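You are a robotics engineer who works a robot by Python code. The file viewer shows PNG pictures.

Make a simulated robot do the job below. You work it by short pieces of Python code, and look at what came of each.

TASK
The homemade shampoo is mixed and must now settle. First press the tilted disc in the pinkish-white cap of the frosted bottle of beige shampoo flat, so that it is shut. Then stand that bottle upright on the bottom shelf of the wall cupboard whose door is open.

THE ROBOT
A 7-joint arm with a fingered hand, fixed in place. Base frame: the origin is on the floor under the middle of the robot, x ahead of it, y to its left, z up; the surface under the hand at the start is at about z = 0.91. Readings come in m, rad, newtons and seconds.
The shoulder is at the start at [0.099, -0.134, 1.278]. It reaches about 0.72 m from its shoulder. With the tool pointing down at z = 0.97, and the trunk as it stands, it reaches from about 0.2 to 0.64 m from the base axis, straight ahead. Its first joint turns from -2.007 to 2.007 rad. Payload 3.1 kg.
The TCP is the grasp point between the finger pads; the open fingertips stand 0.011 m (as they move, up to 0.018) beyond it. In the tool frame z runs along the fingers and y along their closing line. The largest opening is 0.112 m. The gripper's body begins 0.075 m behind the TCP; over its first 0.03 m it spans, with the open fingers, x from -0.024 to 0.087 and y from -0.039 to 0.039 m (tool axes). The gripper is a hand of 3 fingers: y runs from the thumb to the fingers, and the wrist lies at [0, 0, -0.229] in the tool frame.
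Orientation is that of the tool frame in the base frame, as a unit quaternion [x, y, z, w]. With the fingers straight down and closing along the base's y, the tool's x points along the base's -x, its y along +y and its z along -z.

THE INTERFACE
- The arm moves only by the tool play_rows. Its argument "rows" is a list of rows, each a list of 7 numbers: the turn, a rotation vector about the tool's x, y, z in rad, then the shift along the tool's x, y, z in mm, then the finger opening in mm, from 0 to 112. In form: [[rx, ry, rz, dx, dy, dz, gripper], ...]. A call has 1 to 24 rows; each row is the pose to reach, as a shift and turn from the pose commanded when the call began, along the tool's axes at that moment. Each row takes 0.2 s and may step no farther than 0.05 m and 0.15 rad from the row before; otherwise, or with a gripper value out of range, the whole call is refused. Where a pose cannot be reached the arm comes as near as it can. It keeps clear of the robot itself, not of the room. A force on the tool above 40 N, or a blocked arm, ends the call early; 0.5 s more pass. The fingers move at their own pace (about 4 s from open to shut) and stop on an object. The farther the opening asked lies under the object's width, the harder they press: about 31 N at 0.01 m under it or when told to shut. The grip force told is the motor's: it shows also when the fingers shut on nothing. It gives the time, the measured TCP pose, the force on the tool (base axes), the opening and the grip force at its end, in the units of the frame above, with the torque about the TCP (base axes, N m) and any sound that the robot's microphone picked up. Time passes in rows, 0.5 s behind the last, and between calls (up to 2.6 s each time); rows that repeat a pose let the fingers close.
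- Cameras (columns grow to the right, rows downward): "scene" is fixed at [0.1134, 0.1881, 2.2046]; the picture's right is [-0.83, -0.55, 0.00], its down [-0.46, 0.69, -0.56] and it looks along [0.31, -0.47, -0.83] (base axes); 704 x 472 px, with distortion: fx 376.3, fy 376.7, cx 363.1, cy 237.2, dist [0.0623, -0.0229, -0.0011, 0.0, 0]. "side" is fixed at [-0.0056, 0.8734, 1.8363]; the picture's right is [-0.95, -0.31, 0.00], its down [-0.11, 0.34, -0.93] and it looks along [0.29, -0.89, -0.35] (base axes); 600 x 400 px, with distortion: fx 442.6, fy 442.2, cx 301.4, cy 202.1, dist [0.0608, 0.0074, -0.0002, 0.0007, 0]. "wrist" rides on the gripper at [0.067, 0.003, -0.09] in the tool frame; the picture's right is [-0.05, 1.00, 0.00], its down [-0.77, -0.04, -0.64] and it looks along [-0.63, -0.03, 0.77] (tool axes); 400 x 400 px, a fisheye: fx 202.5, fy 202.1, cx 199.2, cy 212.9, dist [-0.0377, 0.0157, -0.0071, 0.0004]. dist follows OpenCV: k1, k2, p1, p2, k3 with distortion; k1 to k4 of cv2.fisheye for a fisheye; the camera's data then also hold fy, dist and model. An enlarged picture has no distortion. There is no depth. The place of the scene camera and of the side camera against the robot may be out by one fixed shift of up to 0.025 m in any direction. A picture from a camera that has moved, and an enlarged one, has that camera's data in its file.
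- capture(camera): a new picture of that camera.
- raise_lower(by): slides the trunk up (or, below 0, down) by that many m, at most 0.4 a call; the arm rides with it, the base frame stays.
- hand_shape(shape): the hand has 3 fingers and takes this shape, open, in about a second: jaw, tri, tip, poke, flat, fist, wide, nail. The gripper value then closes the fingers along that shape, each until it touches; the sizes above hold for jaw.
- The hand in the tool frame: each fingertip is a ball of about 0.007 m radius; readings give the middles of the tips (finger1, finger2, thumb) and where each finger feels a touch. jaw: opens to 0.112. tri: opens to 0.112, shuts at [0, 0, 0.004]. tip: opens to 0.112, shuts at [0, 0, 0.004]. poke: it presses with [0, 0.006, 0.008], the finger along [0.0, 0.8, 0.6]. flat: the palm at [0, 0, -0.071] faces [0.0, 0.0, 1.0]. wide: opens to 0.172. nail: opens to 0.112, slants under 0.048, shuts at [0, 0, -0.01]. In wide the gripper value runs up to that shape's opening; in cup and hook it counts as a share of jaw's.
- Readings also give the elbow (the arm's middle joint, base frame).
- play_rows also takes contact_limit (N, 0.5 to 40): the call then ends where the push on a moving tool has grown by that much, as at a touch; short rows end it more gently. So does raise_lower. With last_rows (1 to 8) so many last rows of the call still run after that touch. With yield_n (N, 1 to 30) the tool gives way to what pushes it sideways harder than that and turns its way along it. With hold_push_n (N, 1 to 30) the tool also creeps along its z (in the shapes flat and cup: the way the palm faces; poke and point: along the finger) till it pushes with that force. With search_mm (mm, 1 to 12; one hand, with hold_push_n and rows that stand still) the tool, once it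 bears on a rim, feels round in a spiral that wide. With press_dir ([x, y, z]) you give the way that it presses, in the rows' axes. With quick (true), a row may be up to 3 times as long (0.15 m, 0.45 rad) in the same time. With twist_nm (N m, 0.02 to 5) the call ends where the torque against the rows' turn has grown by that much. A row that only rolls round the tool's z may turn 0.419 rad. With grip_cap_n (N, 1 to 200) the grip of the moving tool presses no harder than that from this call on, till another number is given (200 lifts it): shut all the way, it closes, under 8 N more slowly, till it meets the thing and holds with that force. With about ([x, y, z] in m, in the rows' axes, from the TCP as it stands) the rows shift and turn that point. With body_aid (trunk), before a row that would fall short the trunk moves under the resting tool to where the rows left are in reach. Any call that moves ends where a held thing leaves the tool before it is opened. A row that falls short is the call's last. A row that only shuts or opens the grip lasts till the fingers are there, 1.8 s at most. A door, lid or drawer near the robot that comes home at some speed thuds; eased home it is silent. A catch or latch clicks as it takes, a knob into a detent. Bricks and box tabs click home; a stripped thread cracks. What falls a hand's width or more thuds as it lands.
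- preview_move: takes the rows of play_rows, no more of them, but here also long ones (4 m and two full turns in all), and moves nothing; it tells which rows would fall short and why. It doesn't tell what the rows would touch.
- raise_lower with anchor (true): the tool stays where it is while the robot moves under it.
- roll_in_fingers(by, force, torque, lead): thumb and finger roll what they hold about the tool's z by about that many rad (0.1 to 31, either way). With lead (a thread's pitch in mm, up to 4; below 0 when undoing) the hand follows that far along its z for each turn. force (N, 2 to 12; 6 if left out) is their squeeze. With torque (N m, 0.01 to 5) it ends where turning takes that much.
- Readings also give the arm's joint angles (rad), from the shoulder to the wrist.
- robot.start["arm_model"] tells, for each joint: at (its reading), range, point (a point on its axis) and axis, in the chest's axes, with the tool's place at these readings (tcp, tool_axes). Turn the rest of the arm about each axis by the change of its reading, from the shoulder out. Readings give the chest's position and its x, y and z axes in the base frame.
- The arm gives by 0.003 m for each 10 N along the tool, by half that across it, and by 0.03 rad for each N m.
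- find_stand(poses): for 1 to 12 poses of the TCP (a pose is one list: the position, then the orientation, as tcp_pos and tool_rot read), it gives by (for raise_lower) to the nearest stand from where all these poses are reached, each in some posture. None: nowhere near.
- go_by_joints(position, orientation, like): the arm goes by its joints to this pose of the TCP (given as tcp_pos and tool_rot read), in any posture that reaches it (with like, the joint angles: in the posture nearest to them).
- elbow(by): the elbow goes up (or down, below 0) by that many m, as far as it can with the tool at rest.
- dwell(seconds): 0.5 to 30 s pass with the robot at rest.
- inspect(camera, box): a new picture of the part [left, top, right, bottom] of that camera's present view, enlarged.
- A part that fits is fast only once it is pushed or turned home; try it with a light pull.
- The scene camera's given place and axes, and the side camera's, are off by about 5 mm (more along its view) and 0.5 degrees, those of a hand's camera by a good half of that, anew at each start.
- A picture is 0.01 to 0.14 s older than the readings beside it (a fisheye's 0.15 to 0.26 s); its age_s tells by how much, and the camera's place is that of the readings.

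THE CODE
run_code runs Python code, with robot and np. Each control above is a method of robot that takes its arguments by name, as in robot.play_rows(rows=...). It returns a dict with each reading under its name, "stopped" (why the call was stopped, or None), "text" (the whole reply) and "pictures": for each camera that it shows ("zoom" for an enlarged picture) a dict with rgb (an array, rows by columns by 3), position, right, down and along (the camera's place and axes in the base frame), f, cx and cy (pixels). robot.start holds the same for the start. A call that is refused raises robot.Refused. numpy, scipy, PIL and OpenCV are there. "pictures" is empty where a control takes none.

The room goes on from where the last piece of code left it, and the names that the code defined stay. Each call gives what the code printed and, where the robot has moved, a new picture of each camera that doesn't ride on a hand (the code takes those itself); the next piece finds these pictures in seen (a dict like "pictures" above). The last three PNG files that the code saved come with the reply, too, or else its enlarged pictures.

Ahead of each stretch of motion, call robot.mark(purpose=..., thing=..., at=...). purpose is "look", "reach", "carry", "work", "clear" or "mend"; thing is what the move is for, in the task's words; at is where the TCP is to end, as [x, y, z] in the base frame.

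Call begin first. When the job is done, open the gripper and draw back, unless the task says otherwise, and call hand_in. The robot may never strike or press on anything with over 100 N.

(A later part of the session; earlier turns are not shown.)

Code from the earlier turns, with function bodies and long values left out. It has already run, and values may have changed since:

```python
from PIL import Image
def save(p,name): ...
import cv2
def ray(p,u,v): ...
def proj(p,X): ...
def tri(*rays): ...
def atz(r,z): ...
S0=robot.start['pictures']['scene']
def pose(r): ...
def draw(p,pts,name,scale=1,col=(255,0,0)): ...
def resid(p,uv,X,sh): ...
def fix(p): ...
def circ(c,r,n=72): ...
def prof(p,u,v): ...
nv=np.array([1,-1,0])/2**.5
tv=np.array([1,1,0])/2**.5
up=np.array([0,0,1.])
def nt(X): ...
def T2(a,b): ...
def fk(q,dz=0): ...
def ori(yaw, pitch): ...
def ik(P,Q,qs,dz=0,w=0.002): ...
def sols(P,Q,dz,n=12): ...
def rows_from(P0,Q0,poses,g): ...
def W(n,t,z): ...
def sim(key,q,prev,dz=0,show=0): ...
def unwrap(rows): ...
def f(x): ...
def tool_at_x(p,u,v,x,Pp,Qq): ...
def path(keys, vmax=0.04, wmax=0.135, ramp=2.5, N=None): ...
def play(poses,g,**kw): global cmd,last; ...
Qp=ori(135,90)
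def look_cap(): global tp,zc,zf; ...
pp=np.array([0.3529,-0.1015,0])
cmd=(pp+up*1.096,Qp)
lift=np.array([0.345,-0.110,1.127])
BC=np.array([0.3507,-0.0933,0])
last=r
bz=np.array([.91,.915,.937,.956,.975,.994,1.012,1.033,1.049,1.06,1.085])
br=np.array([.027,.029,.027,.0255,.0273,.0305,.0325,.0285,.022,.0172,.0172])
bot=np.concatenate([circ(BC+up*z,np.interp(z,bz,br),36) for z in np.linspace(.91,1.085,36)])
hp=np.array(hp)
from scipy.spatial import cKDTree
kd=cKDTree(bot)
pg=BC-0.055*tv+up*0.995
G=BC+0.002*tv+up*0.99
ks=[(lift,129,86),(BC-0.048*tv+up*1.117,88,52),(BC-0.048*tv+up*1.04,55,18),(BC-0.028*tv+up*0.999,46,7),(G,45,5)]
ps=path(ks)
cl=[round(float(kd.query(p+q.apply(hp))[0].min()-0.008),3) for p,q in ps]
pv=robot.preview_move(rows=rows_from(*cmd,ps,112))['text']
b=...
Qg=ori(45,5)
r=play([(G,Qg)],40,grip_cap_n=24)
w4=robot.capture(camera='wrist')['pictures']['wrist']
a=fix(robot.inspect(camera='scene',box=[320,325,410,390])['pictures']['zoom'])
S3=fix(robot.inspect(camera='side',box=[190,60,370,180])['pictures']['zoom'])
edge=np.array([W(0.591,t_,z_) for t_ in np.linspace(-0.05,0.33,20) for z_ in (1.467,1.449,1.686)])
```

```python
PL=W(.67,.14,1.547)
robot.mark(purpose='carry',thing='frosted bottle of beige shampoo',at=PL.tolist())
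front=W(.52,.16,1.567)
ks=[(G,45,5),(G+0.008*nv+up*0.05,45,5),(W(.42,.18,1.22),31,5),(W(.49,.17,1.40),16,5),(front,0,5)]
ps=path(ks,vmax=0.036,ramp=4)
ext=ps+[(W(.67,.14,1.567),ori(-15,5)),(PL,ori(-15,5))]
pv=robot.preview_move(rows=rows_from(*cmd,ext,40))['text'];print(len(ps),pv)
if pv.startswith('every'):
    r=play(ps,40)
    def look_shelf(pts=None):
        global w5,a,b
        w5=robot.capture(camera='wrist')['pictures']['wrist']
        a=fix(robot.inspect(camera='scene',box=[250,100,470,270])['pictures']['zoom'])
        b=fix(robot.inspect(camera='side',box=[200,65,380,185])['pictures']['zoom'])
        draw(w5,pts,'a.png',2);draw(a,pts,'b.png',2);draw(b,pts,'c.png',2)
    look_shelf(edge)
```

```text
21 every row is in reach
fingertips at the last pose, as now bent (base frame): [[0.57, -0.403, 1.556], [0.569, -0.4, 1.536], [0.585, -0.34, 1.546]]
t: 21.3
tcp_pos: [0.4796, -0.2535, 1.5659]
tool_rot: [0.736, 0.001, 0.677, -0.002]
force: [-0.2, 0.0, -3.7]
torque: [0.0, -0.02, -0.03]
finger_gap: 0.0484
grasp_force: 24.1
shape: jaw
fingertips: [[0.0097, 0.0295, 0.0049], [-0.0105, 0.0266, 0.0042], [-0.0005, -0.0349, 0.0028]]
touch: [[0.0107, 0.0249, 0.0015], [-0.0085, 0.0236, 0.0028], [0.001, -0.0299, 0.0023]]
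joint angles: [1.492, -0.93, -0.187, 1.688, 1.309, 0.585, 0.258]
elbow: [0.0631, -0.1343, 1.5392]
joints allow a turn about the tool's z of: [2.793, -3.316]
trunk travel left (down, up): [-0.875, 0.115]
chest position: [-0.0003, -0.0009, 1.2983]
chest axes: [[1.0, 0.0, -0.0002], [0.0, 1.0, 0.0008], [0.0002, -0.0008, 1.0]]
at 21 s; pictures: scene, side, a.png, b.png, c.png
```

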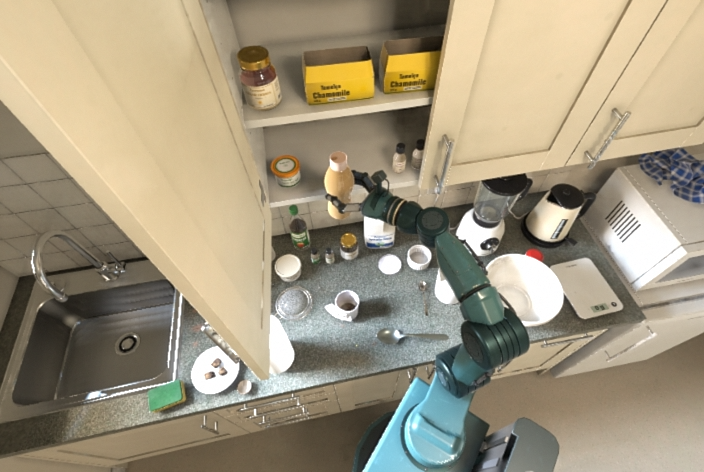

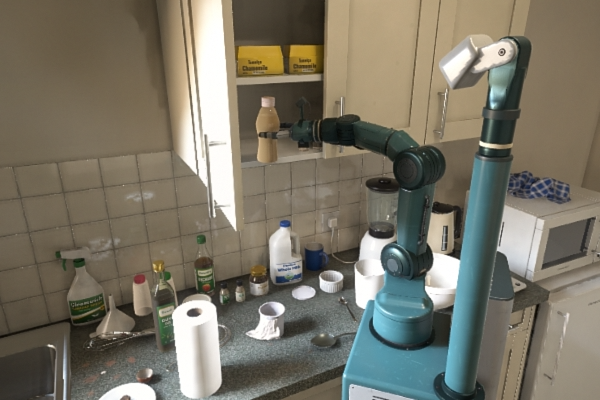

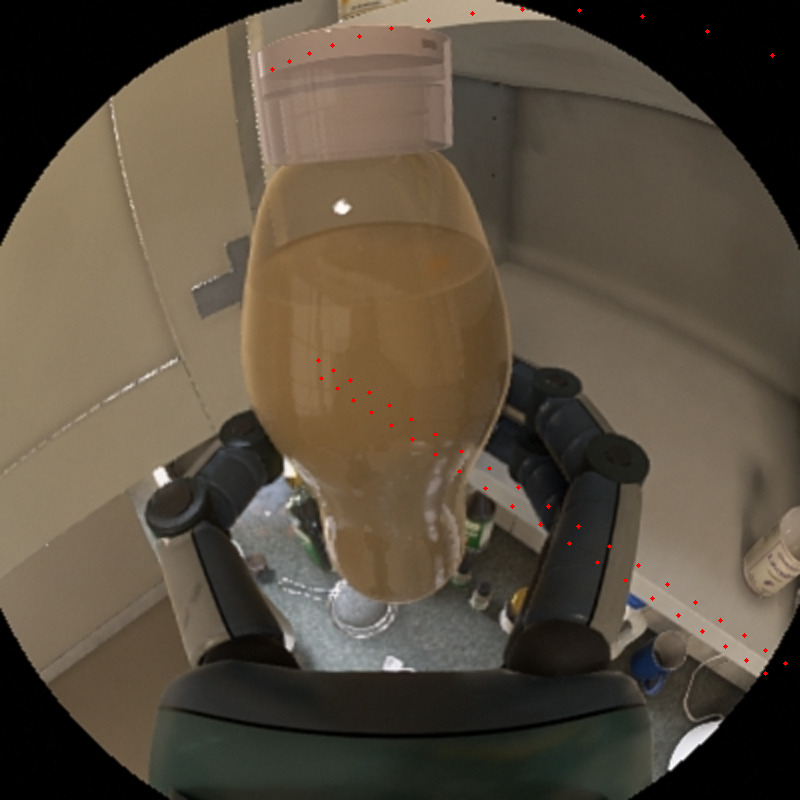

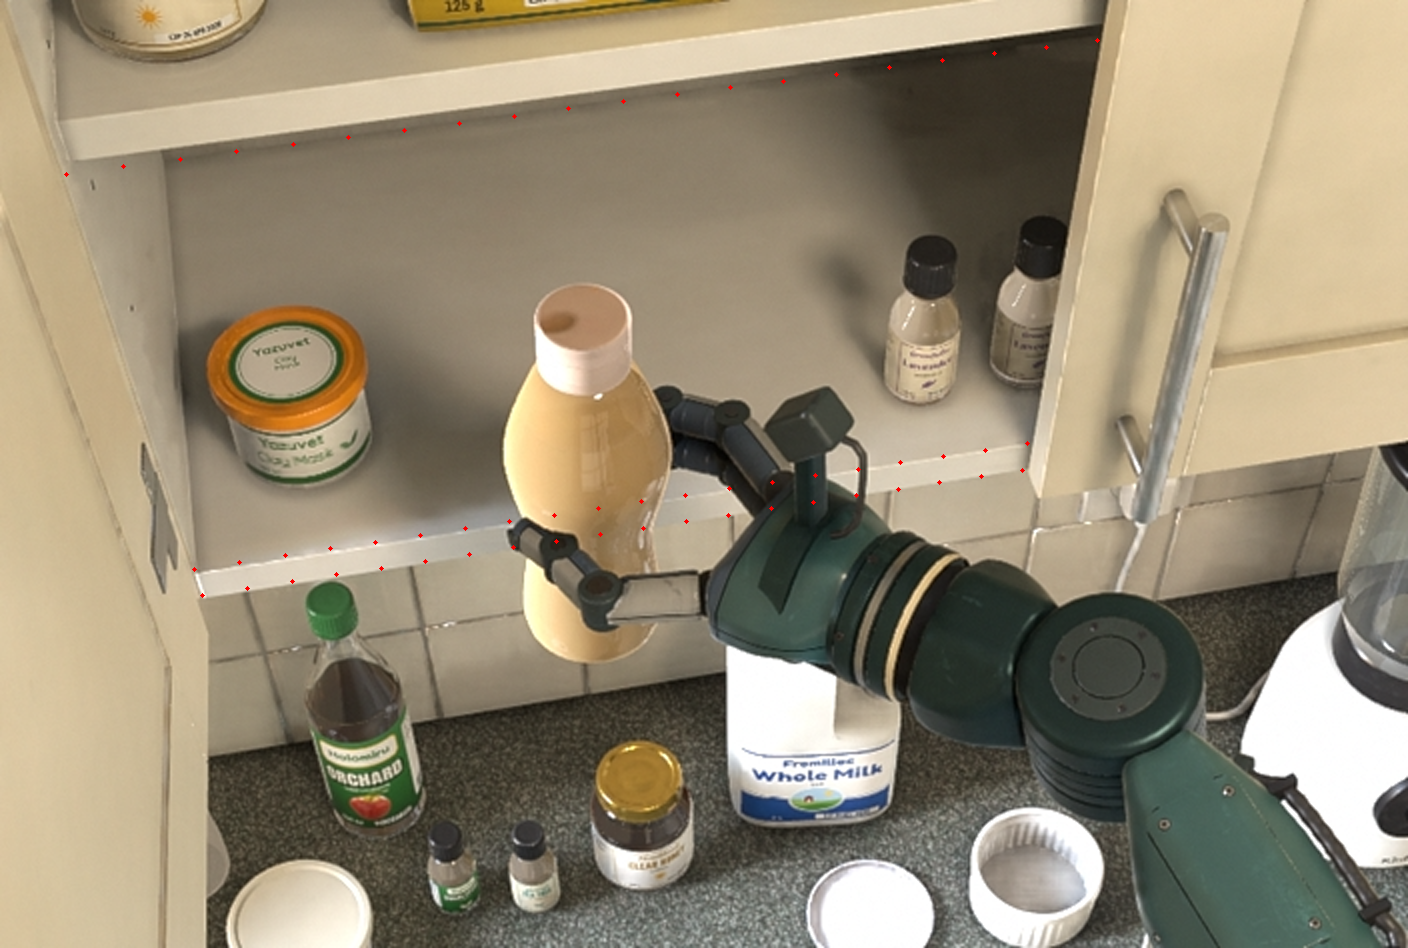

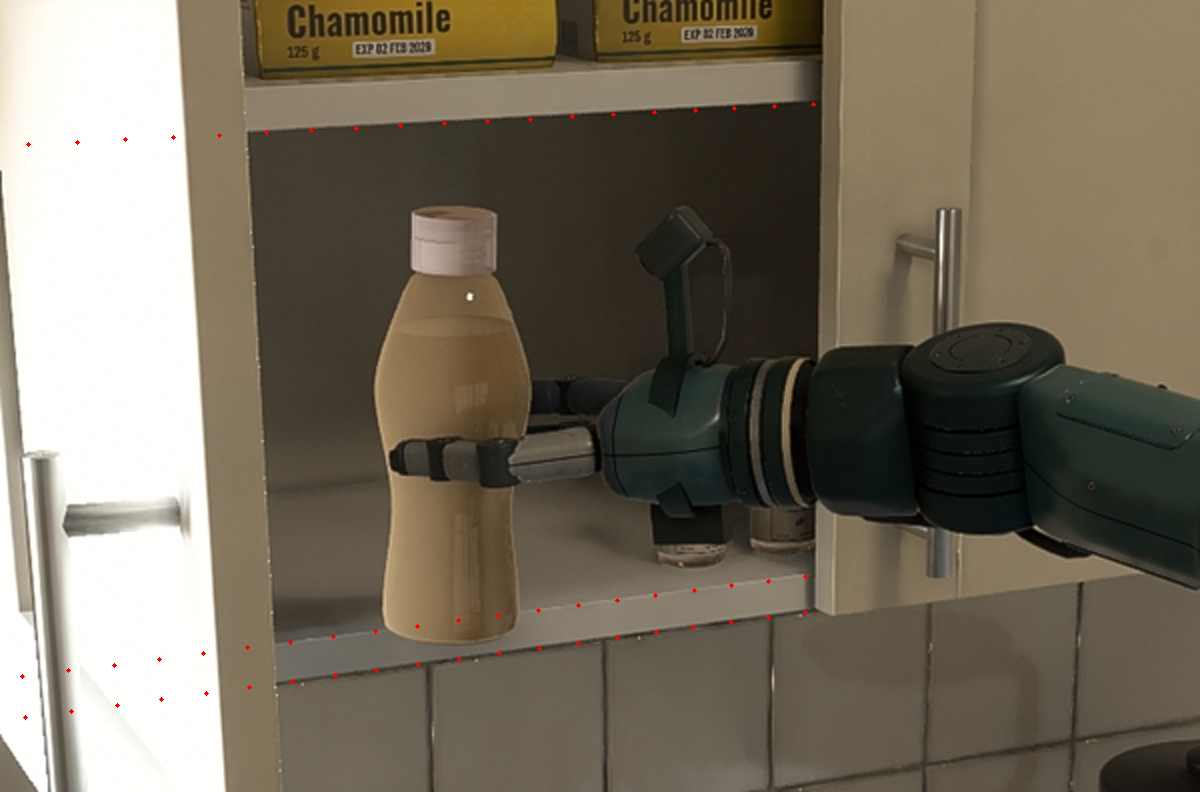

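```python
top,e=tri(ray(a,583/2,316/2),ray(b,454/2,213/2));print('cap top',top,nt(top),e)
camtop,e=tri(ray(a,828/2,400/2),ray(b,683/2,207/2));print('cam top',camtop,nt(camtop),e)
C=top[:2];print('bottom',prof(b,383/2,627/2),prof(b,519/2,627/2))
print('upper under',tri(ray(a,1099/2,26/2),ray(b,820/2,101/2)))
ks=[(front,0,5),(W(.60,.148,1.565),-10,5),(W(.67,.14,1.559),-15,5)]
ps=path(ks,vmax=0.022,ramp=3)
pv=robot.preview_move(rows=rows_from(*cmd,ps+[(W(.67,.14,1.54),ori(-15,5))],40))['text'];print(len(ps),pv)
sim(ks[1:],np.array(last['joint angles']),ks[0])
if pv.startswith('every') and 1.652<top[2]<1.672 and camtop[2]<1.675:
    r=play(ps,40)
    look_shelf()
```

```text
cap top [ 0.4745 -0.2501  1.659 ] [0.5124 0.1587 1.659 ] [np.float64(3.9118750626506204e-05), np.float64(3.9118750626347734e-05)]
cam top [ 0.3794 -0.2593  1.664 ] [0.4516 0.085  1.664 ] [np.float64(0.0008589725244741963), np.float64(0.0008589725244742181)]
bottom (np.float64(1.4874902376864), np.float64(0.034604952894721396)) (np.float64(1.4861720840666377), np.float64(0.022902685336066455))
upper under (array([ 0.3828, -0.4598,  1.6869]), [np.float64(0.0021177927001284507), np.float64(0.0021177927001285292)])
10 every row is in reach
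fingertips at the last pose, as now bent (base frame): [[0.57, -0.403, 1.549], [0.569, -0.4, 1.529], [0.585, -0.34, 1.539]]
[ 0.5289 -0.3196  1.565 ] [ 1.3725 -0.7879  0.0122  1.4833  1.1958  0.4409  0.373 ] 0.0 elbow [ 0.1939 -0.0273  1.5343] wrist [0.4133 0.0174 1.5849]
[ 0.5728 -0.3748  1.559 ] [ 1.2468 -0.609   0.2325  1.2291  1.0951  0.4239  0.4803] 0.0 elbow [ 0.253  -0.0066  1.5207] wrist [0.4726 0.0261 1.5789]
t: 24.5
tcp_pos: [0.5714, -0.3738, 1.5581]
tool_rot: [0.73, -0.097, 0.67, 0.087]
force: [-0.4, -0.5, -4.0]
torque: [-0.01, 0.02, 0.0]
finger_gap: 0.0484
grasp_force: 23.9
shape: jaw
fingertips: [[0.0097, 0.0295, 0.0049], [-0.0105, 0.0266, 0.0042], [-0.0005, -0.0349, 0.0028]]
touch: [[0.0096, 0.0247, 0.0021], [-0.0091, 0.0238, 0.0028], [0.0008, -0.031, 0.0022]]
joint angles: [1.248, -0.613, 0.213, 1.25, 1.105, 0.422, 0.473]
elbow: [0.1721, -0.1821, 1.5196]
joints allow a turn about the tool's z of: [2.618, -4.189]
trunk travel left (down, up): [-0.875, 0.115]
chest position: [0.0016, -0.0019, 1.298]
chest axes: [[1.0, 0.0, -0.0008], [0.0, 1.0, 0.0012], [0.0008, -0.0012, 1.0]]
at 24 s; pictures: scene, side, a.png, b.png, c.png
```

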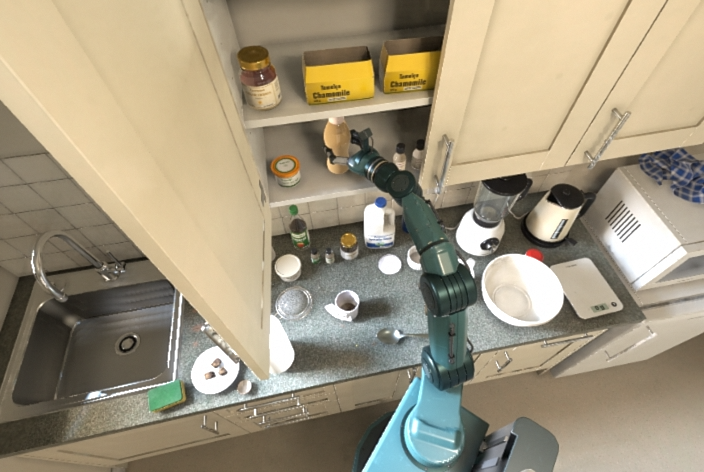

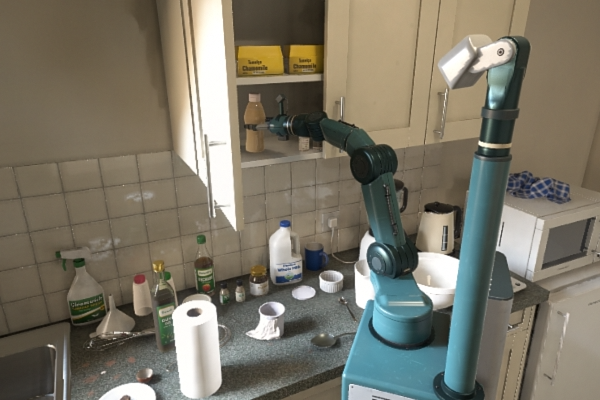

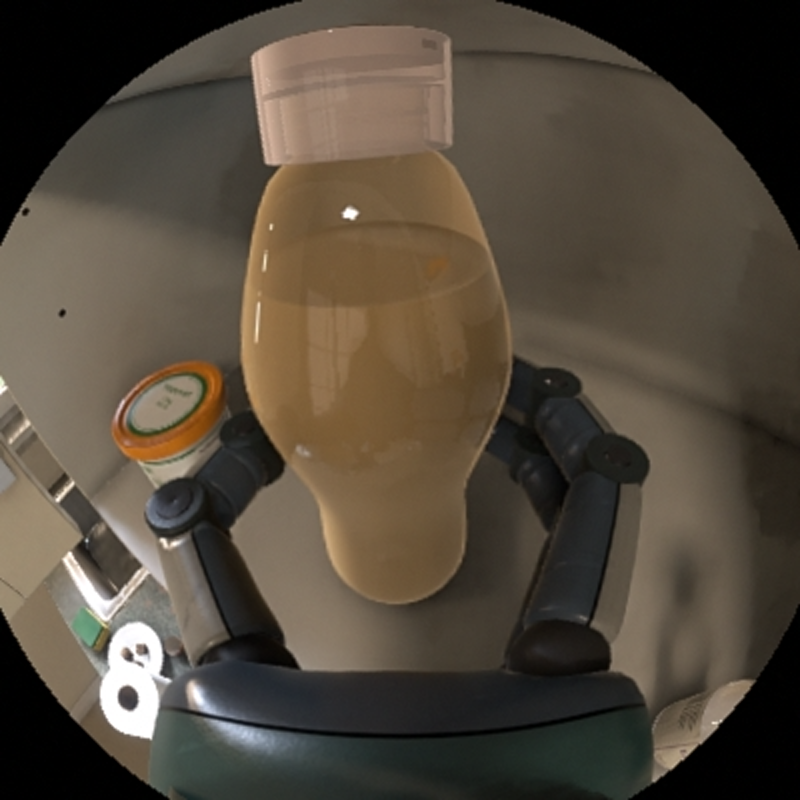

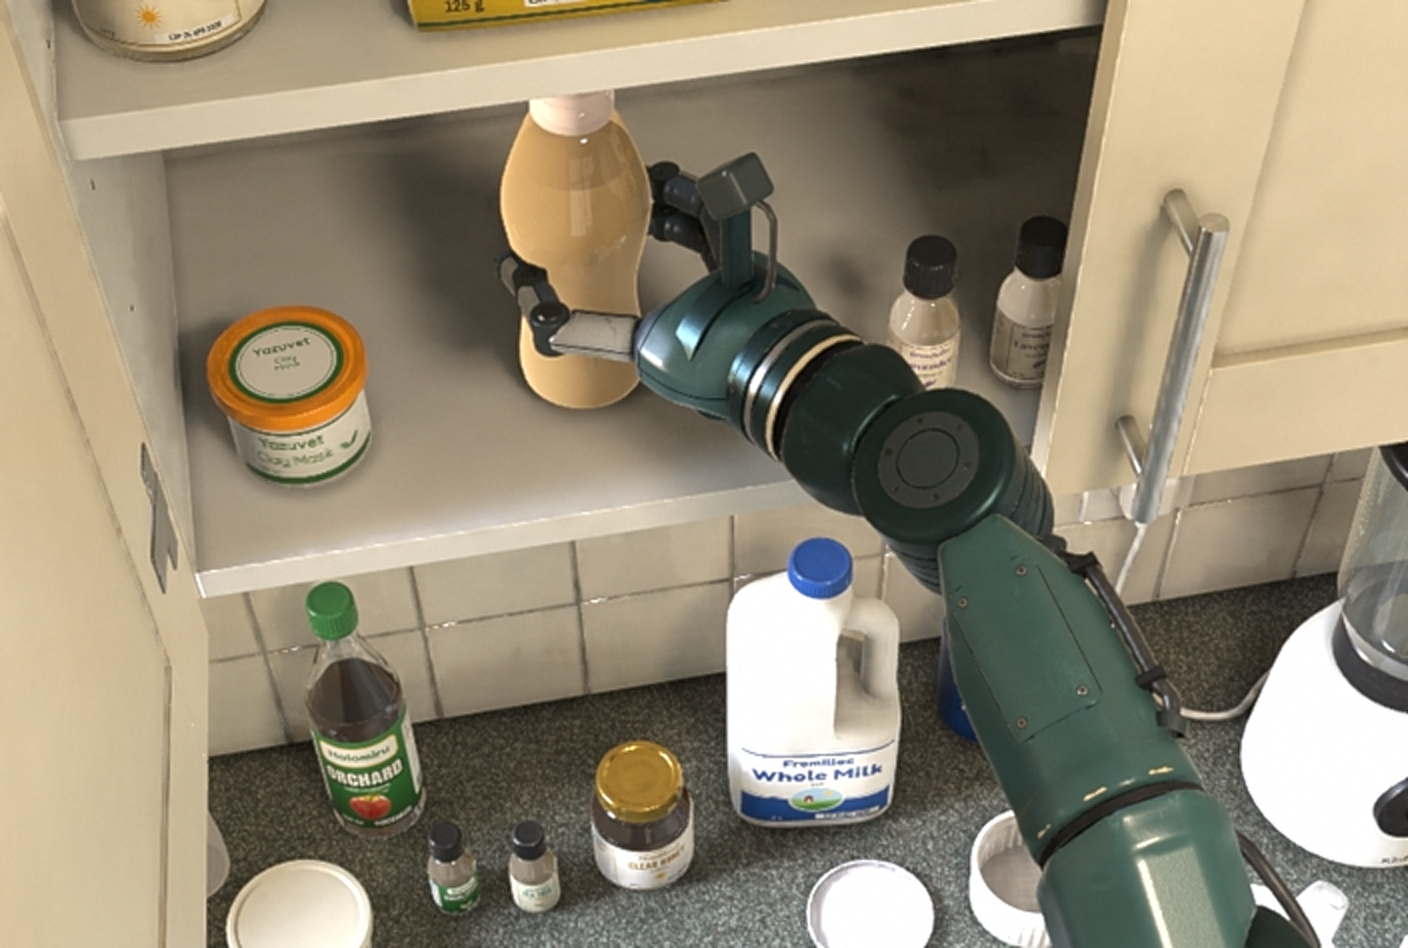

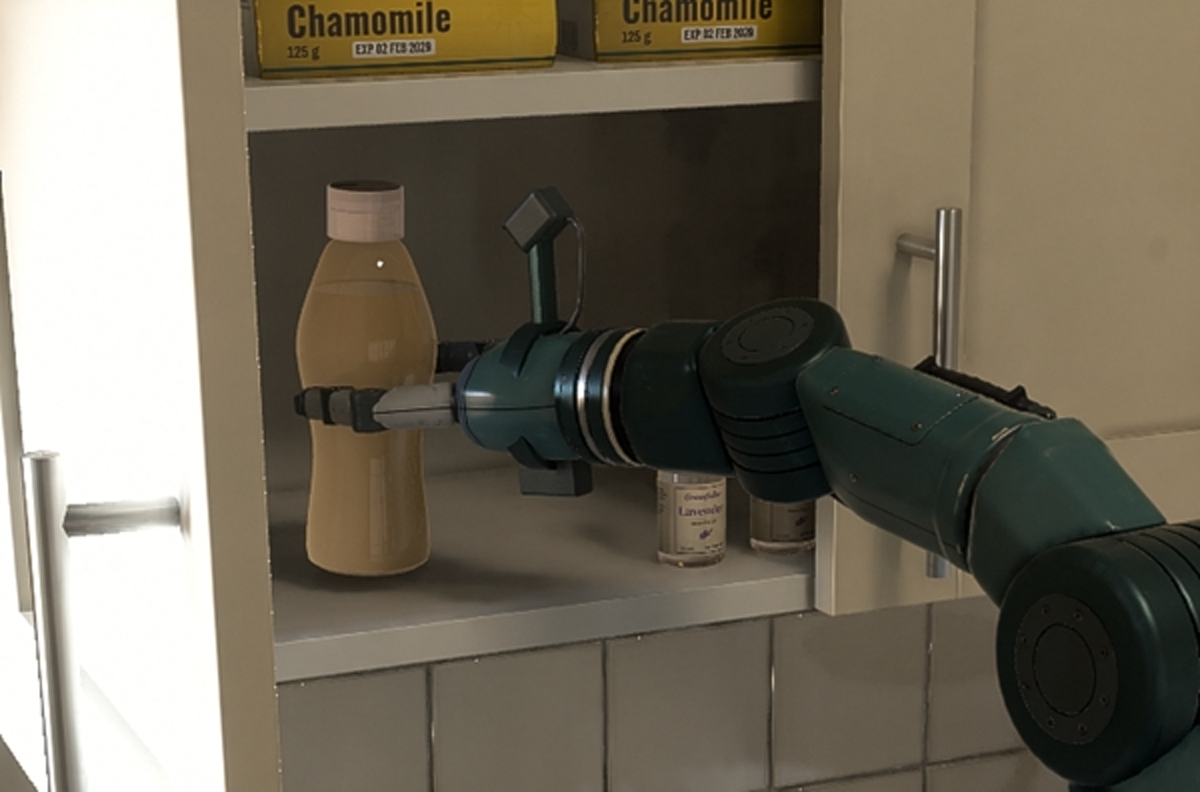

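```python
Qs=ori(-15,5)
r=play([(W(.67,.14,z),Qs) for z in np.r_[1.556,1.553,np.arange(1.551,1.537,-0.0015)]],40,contact_limit=5)
look_shelf()
```

```text
t: 26.5
tcp_pos: [0.5729, -0.373, 1.5481]
tool_rot: [0.73, -0.097, 0.671, 0.087]
force: [-0.3, -0.1, -0.1]
torque: [-0.02, 0.06, -0.03]
finger_gap: 0.0484
grasp_force: 23.8
shape: jaw
fingertips: [[0.0097, 0.0295, 0.0049], [-0.0105, 0.0266, 0.0042], [-0.0005, -0.0349, 0.0028]]
touch: [[0.0103, 0.025, 0.0032], [-0.009, 0.0216, 0.0025], [0.0008, -0.031, 0.0016]]
joint angles: [1.29, -0.672, 0.22, 1.288, 1.185, 0.386, 0.384]
elbow: [0.1677, -0.1843, 1.5209]
joints allow a turn about the tool's z of: [2.793, -4.189]
trunk travel left (down, up): [-0.875, 0.115]
chest position: [-0.0005, -0.0016, 1.2985]
chest axes: [[1.0, 0.0, -0.0005], [0.0, 1.0, 0.0009], [0.0005, -0.0009, 1.0]]
stopped in row 8: the force on the tool changed by as much as was asked; the commanded pose now lies on the row's line, as far along as the tool got
at 27 s; pictures: scene, side, a.png, b.png, c.png
```

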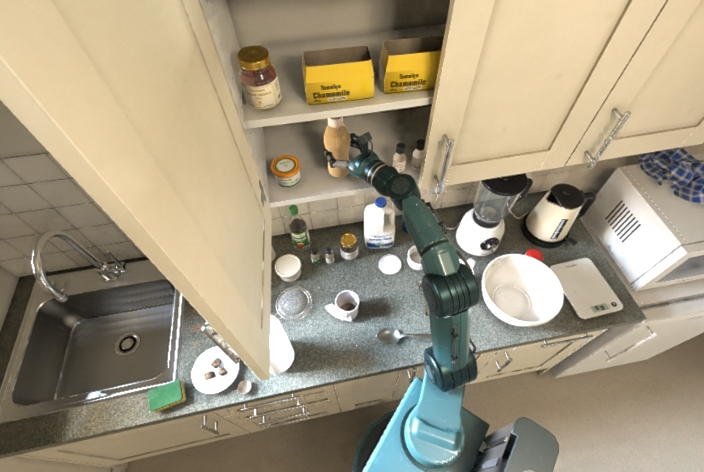

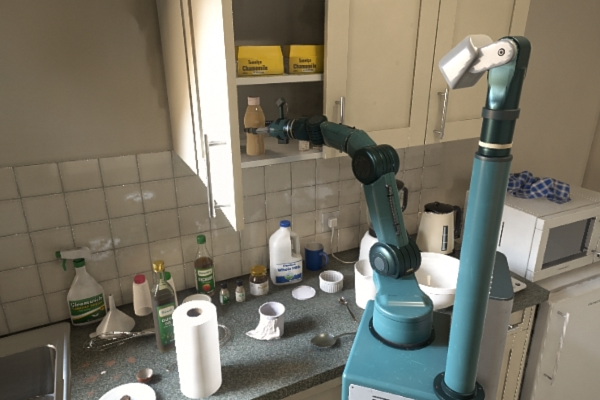

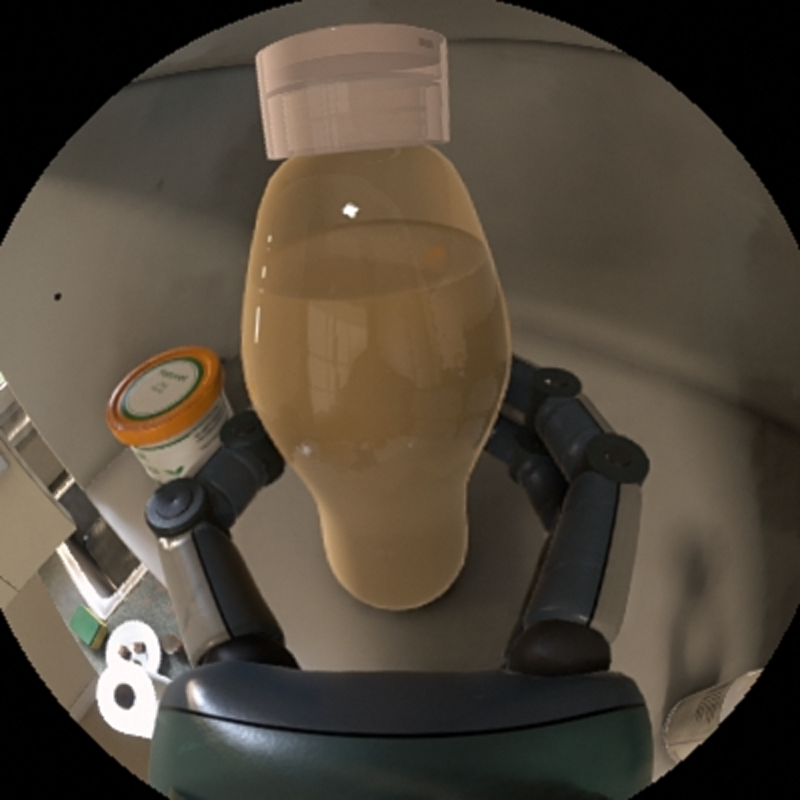

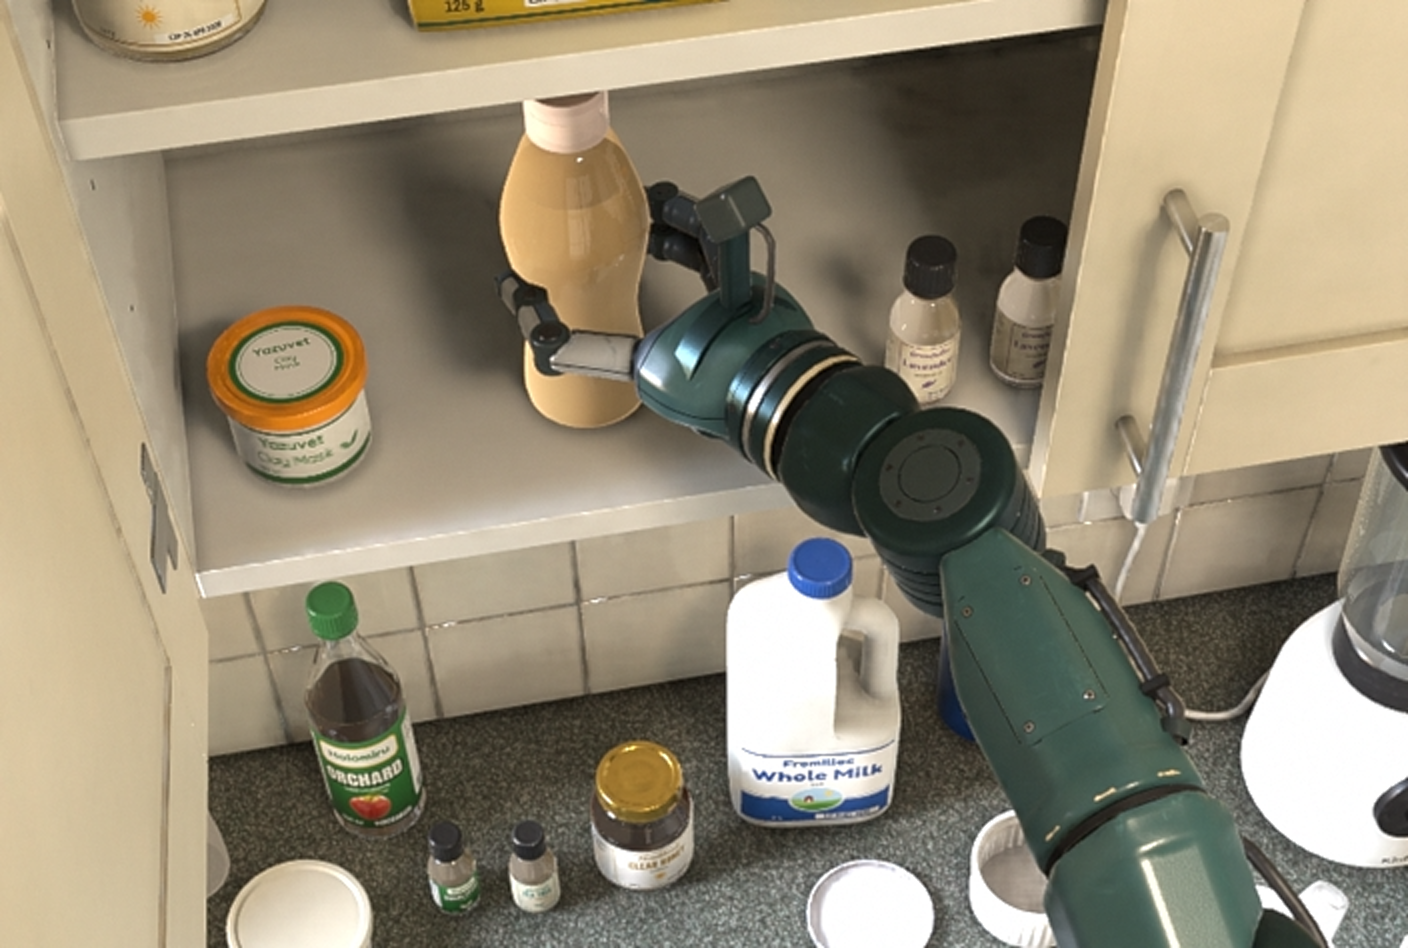

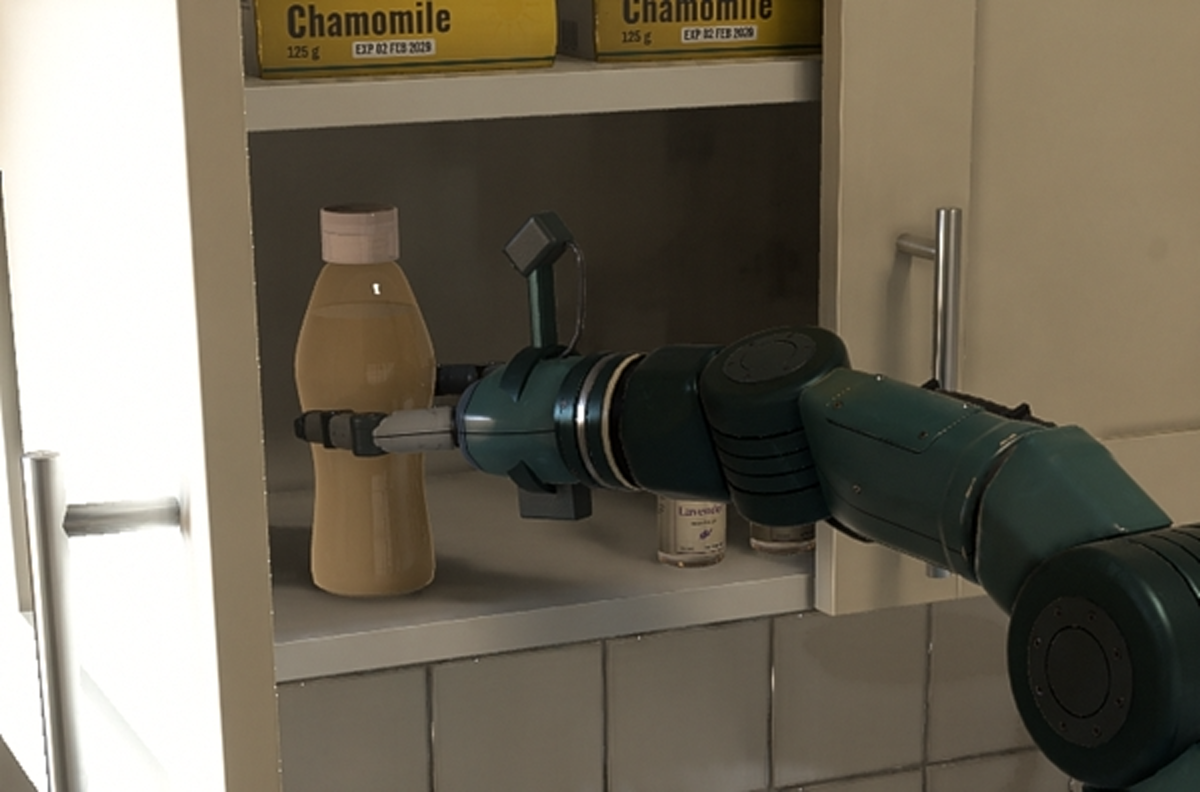

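```python
P0=W(.67,.14,1.548);cmd=(P0,Qs)
out=W(.51,.115,1.548)
ks=[(P0,-15,5),(W(.618,.115,1.551),-15,5),(out,-5,5)]
ps=path(ks,vmax=0.028,ramp=3)
pv=robot.preview_move(rows=rows_from(*cmd,ps,95))['text'];print(len(ps),pv)
sim(ks[1:],np.array(last['joint angles']),ks[0])
robot.mark(purpose='clear',thing='frosted bottle of beige shampoo',at=out.tolist())
if pv.startswith('every'):
    r=play([(P0,Qs)],95)
    if r['finger_gap']>0.085:
        r=play(ps,95)
    look_shelf()
```

```text
9 every row is in reach
fingertips at the last pose, as now bent (base frame): [[0.444, -0.307, 1.557], [0.443, -0.305, 1.537], [0.448, -0.244, 1.547]]
[ 0.5183 -0.3557  1.551 ] [ 1.432  -0.8042  0.0454  1.5062  1.2824  0.3809  0.2762] 0.0 elbow [ 0.1971 -0.0345  1.533 ] wrist [0.4206 0.0012 1.5709]
[ 0.4419 -0.2793  1.548 ] [ 1.6174 -0.9768 -0.2497  1.8263  1.4137  0.5586  0.1311] 0.0 elbow [ 0.1105 -0.0643  1.5356] wrist [ 0.3354 -0.0314  1.5679]
t: 28.8
tcp_pos: [0.5732, -0.3724, 1.5463]
tool_rot: [0.73, -0.097, 0.671, 0.087]
force: [0.9, -0.3, 0.2]
mean force: [-0.08, 0.03, 0.03]
torque: [0.0, -0.03, -0.02]
finger_gap: 0.0945
grasp_force: 0.1
shape: jaw
fingertips: [[0.0099, 0.0543, 0.0043], [-0.0097, 0.0549, 0.004], [0.0006, -0.0546, 0.0039]]
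joint angles: [1.29, -0.674, 0.225, 1.286, 1.189, 0.384, 0.38]
elbow: [0.1666, -0.1824, 1.522]
joints allow a turn about the tool's z of: [2.793, -4.189]
trunk travel left (down, up): [-0.875, 0.115]
chest position: [-0.0005, -0.0017, 1.2985]
chest axes: [[1.0, 0.0, -0.0005], [0.0, 1.0, 0.001], [0.0005, -0.001, 1.0]]
t: 31.7
tcp_pos: [0.4418, -0.2783, 1.5482]
tool_rot: [0.735, -0.033, 0.676, 0.03]
force: [-0.2, 0.5, 1.0]
torque: [0.0, -0.02, 0.01]
finger_gap: 0.0947
grasp_force: 0.0
shape: jaw
fingertips: [[0.0099, 0.0543, 0.0043], [-0.0097, 0.0549, 0.004], [0.0006, -0.0546, 0.0039]]
joint angles: [1.599, -0.963, -0.267, 1.84, 1.414, 0.552, 0.133]
elbow: [0.032, -0.1207, 1.5365]
joints allow a turn about the tool's z of: [2.793, -3.142]
trunk travel left (down, up): [-0.875, 0.115]
chest position: [0.0009, -0.0015, 1.2982]
chest axes: [[1.0, 0.0, 0.0004], [0.0, 1.0, 0.0006], [-0.0004, -0.0006, 1.0]]
at 32 s; pictures: scene, side, a.png, b.png, c.png
```

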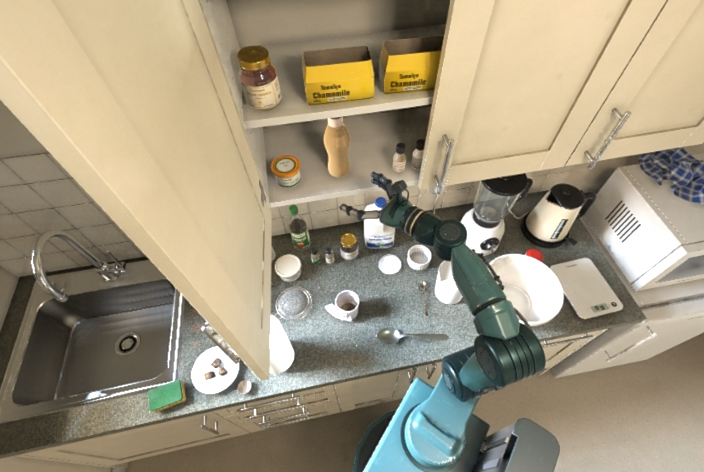

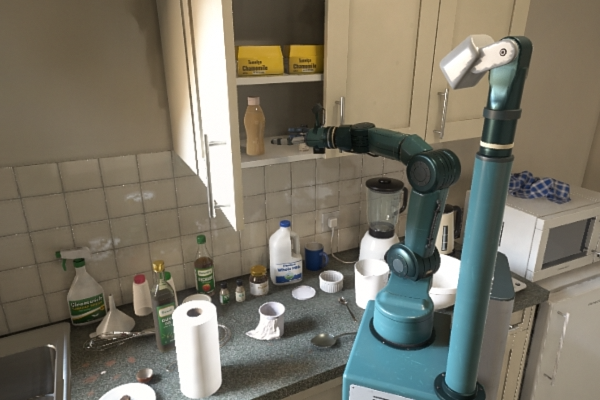

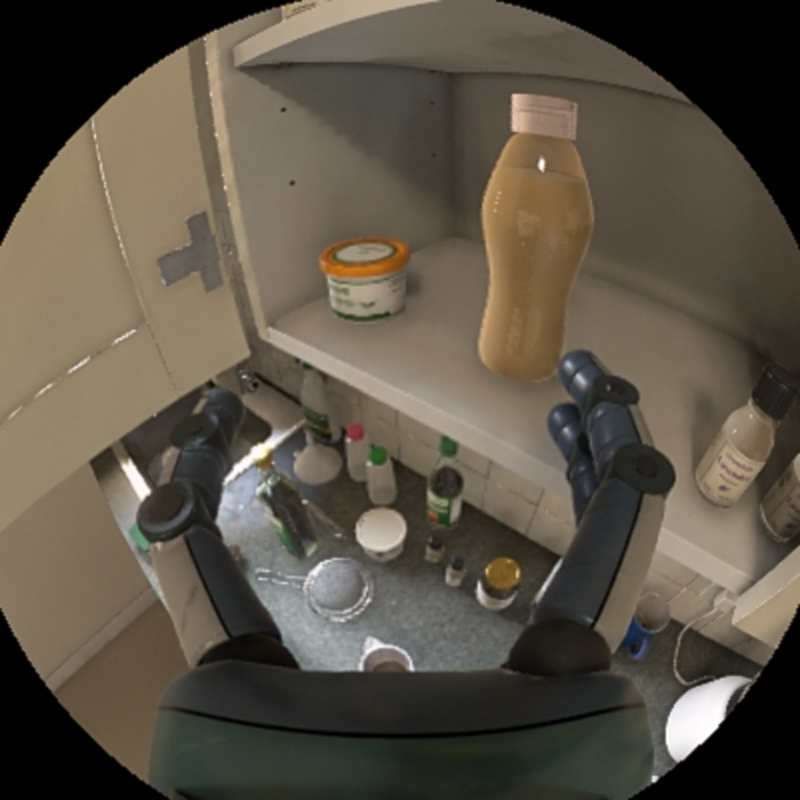

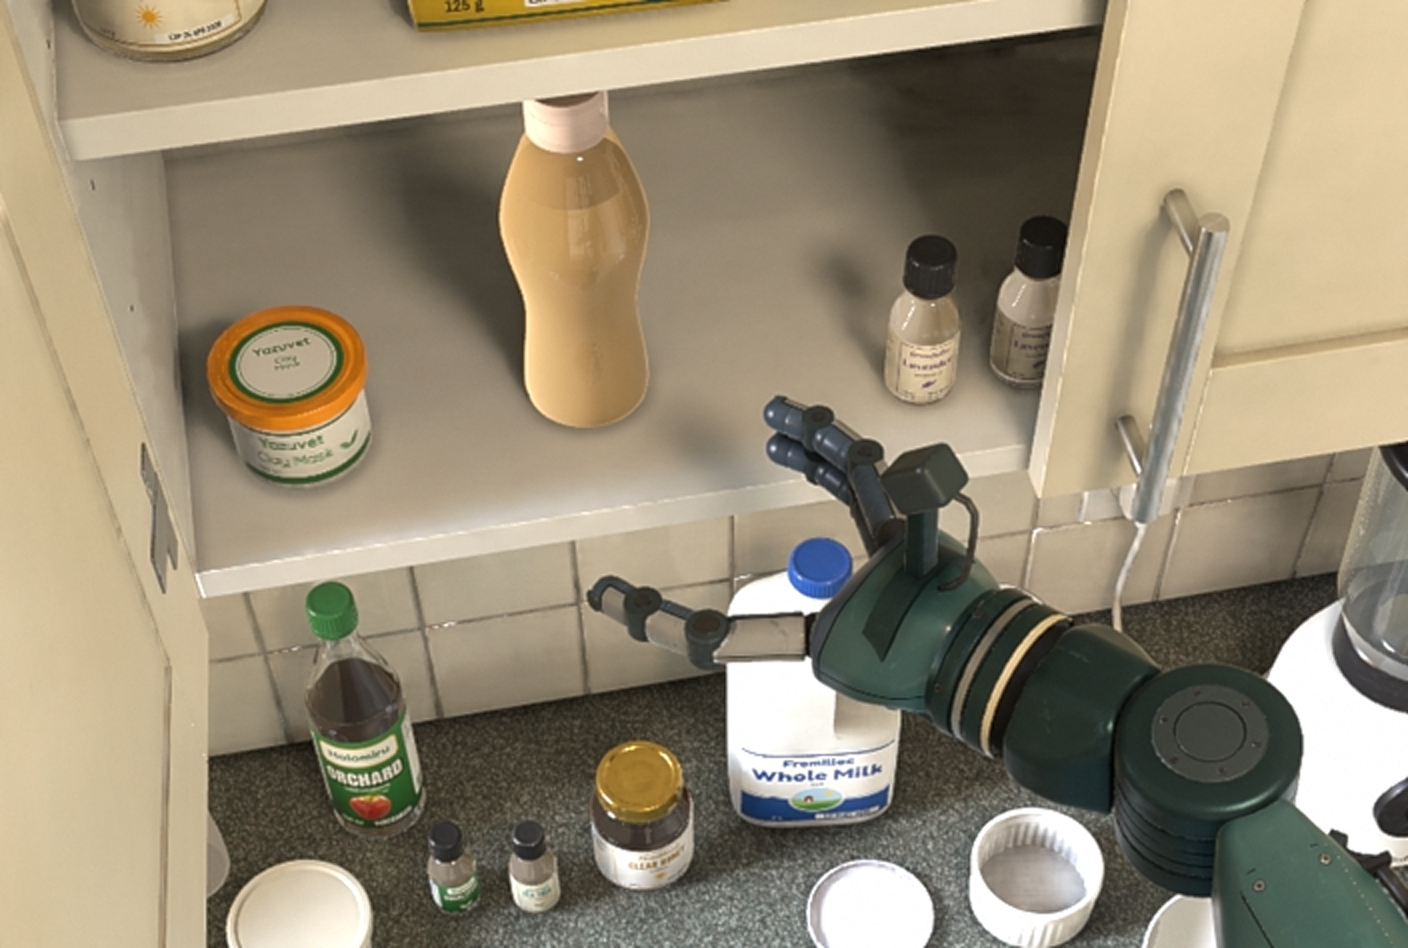

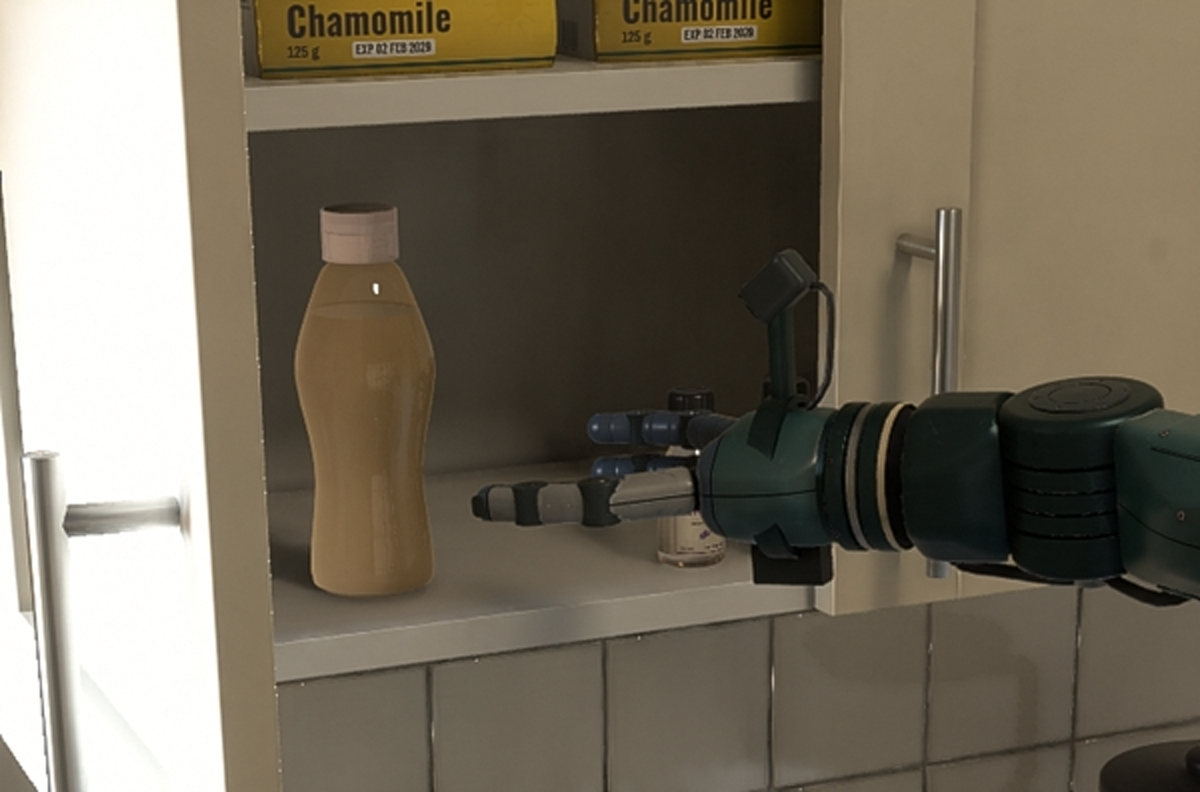

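```python
z=robot.inspect(camera='wrist',box=[248,35,298,80])['pictures']['zoom'];draw(z,None,'a.png',2)
sc=robot.capture(camera='scene')['pictures']['scene']
Image.fromarray(np.vstack([S0['rgb'],sc['rgb']]).astype(np.uint8)).save('b.png')
d=np.abs(cv2.GaussianBlur(sc['rgb'].astype(np.float32),(3,3),0)-cv2.GaussianBlur(S0['rgb'].astype(np.float32),(3,3),0))
Image.fromarray(np.clip(d*3,0,255).astype(np.uint8)).save('c.png')
```

```text
at 32 s; pictures: a.png, b.png, c.png
```

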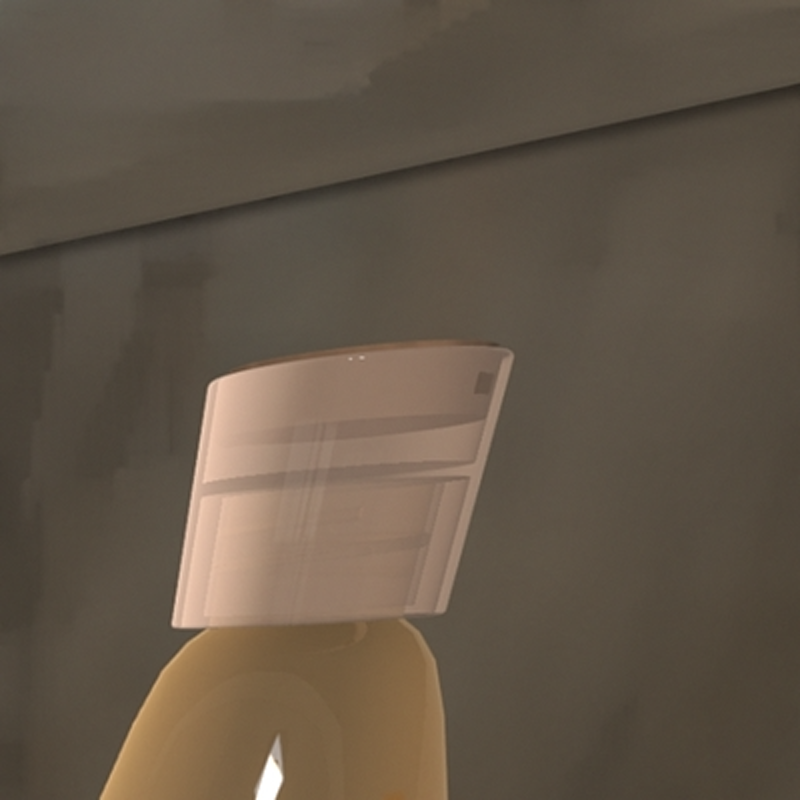

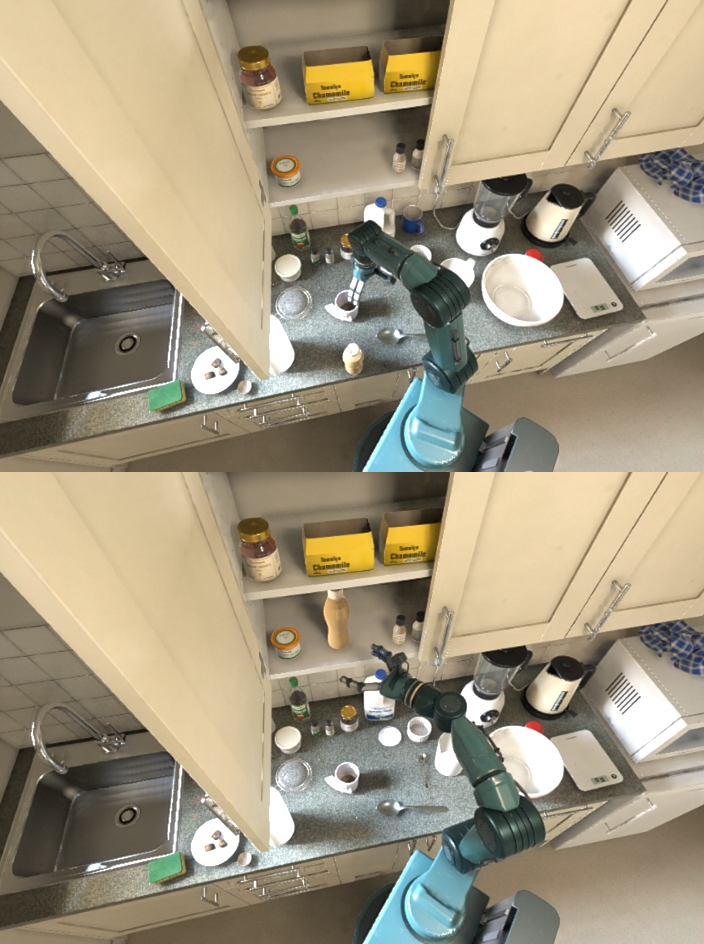

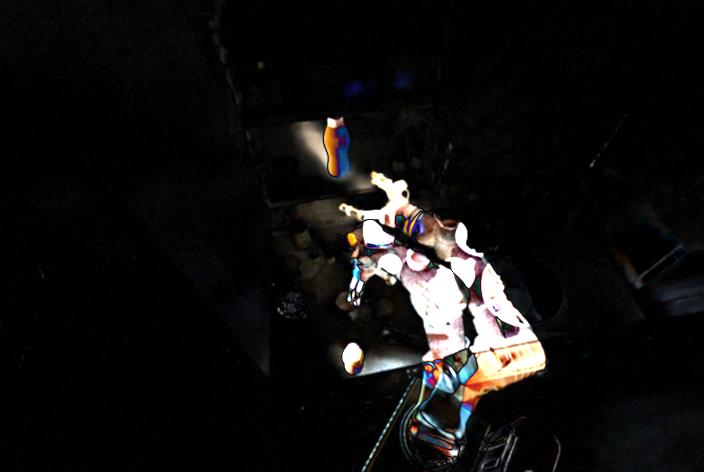

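Request:
hand_in()

```text
Handed in.
```

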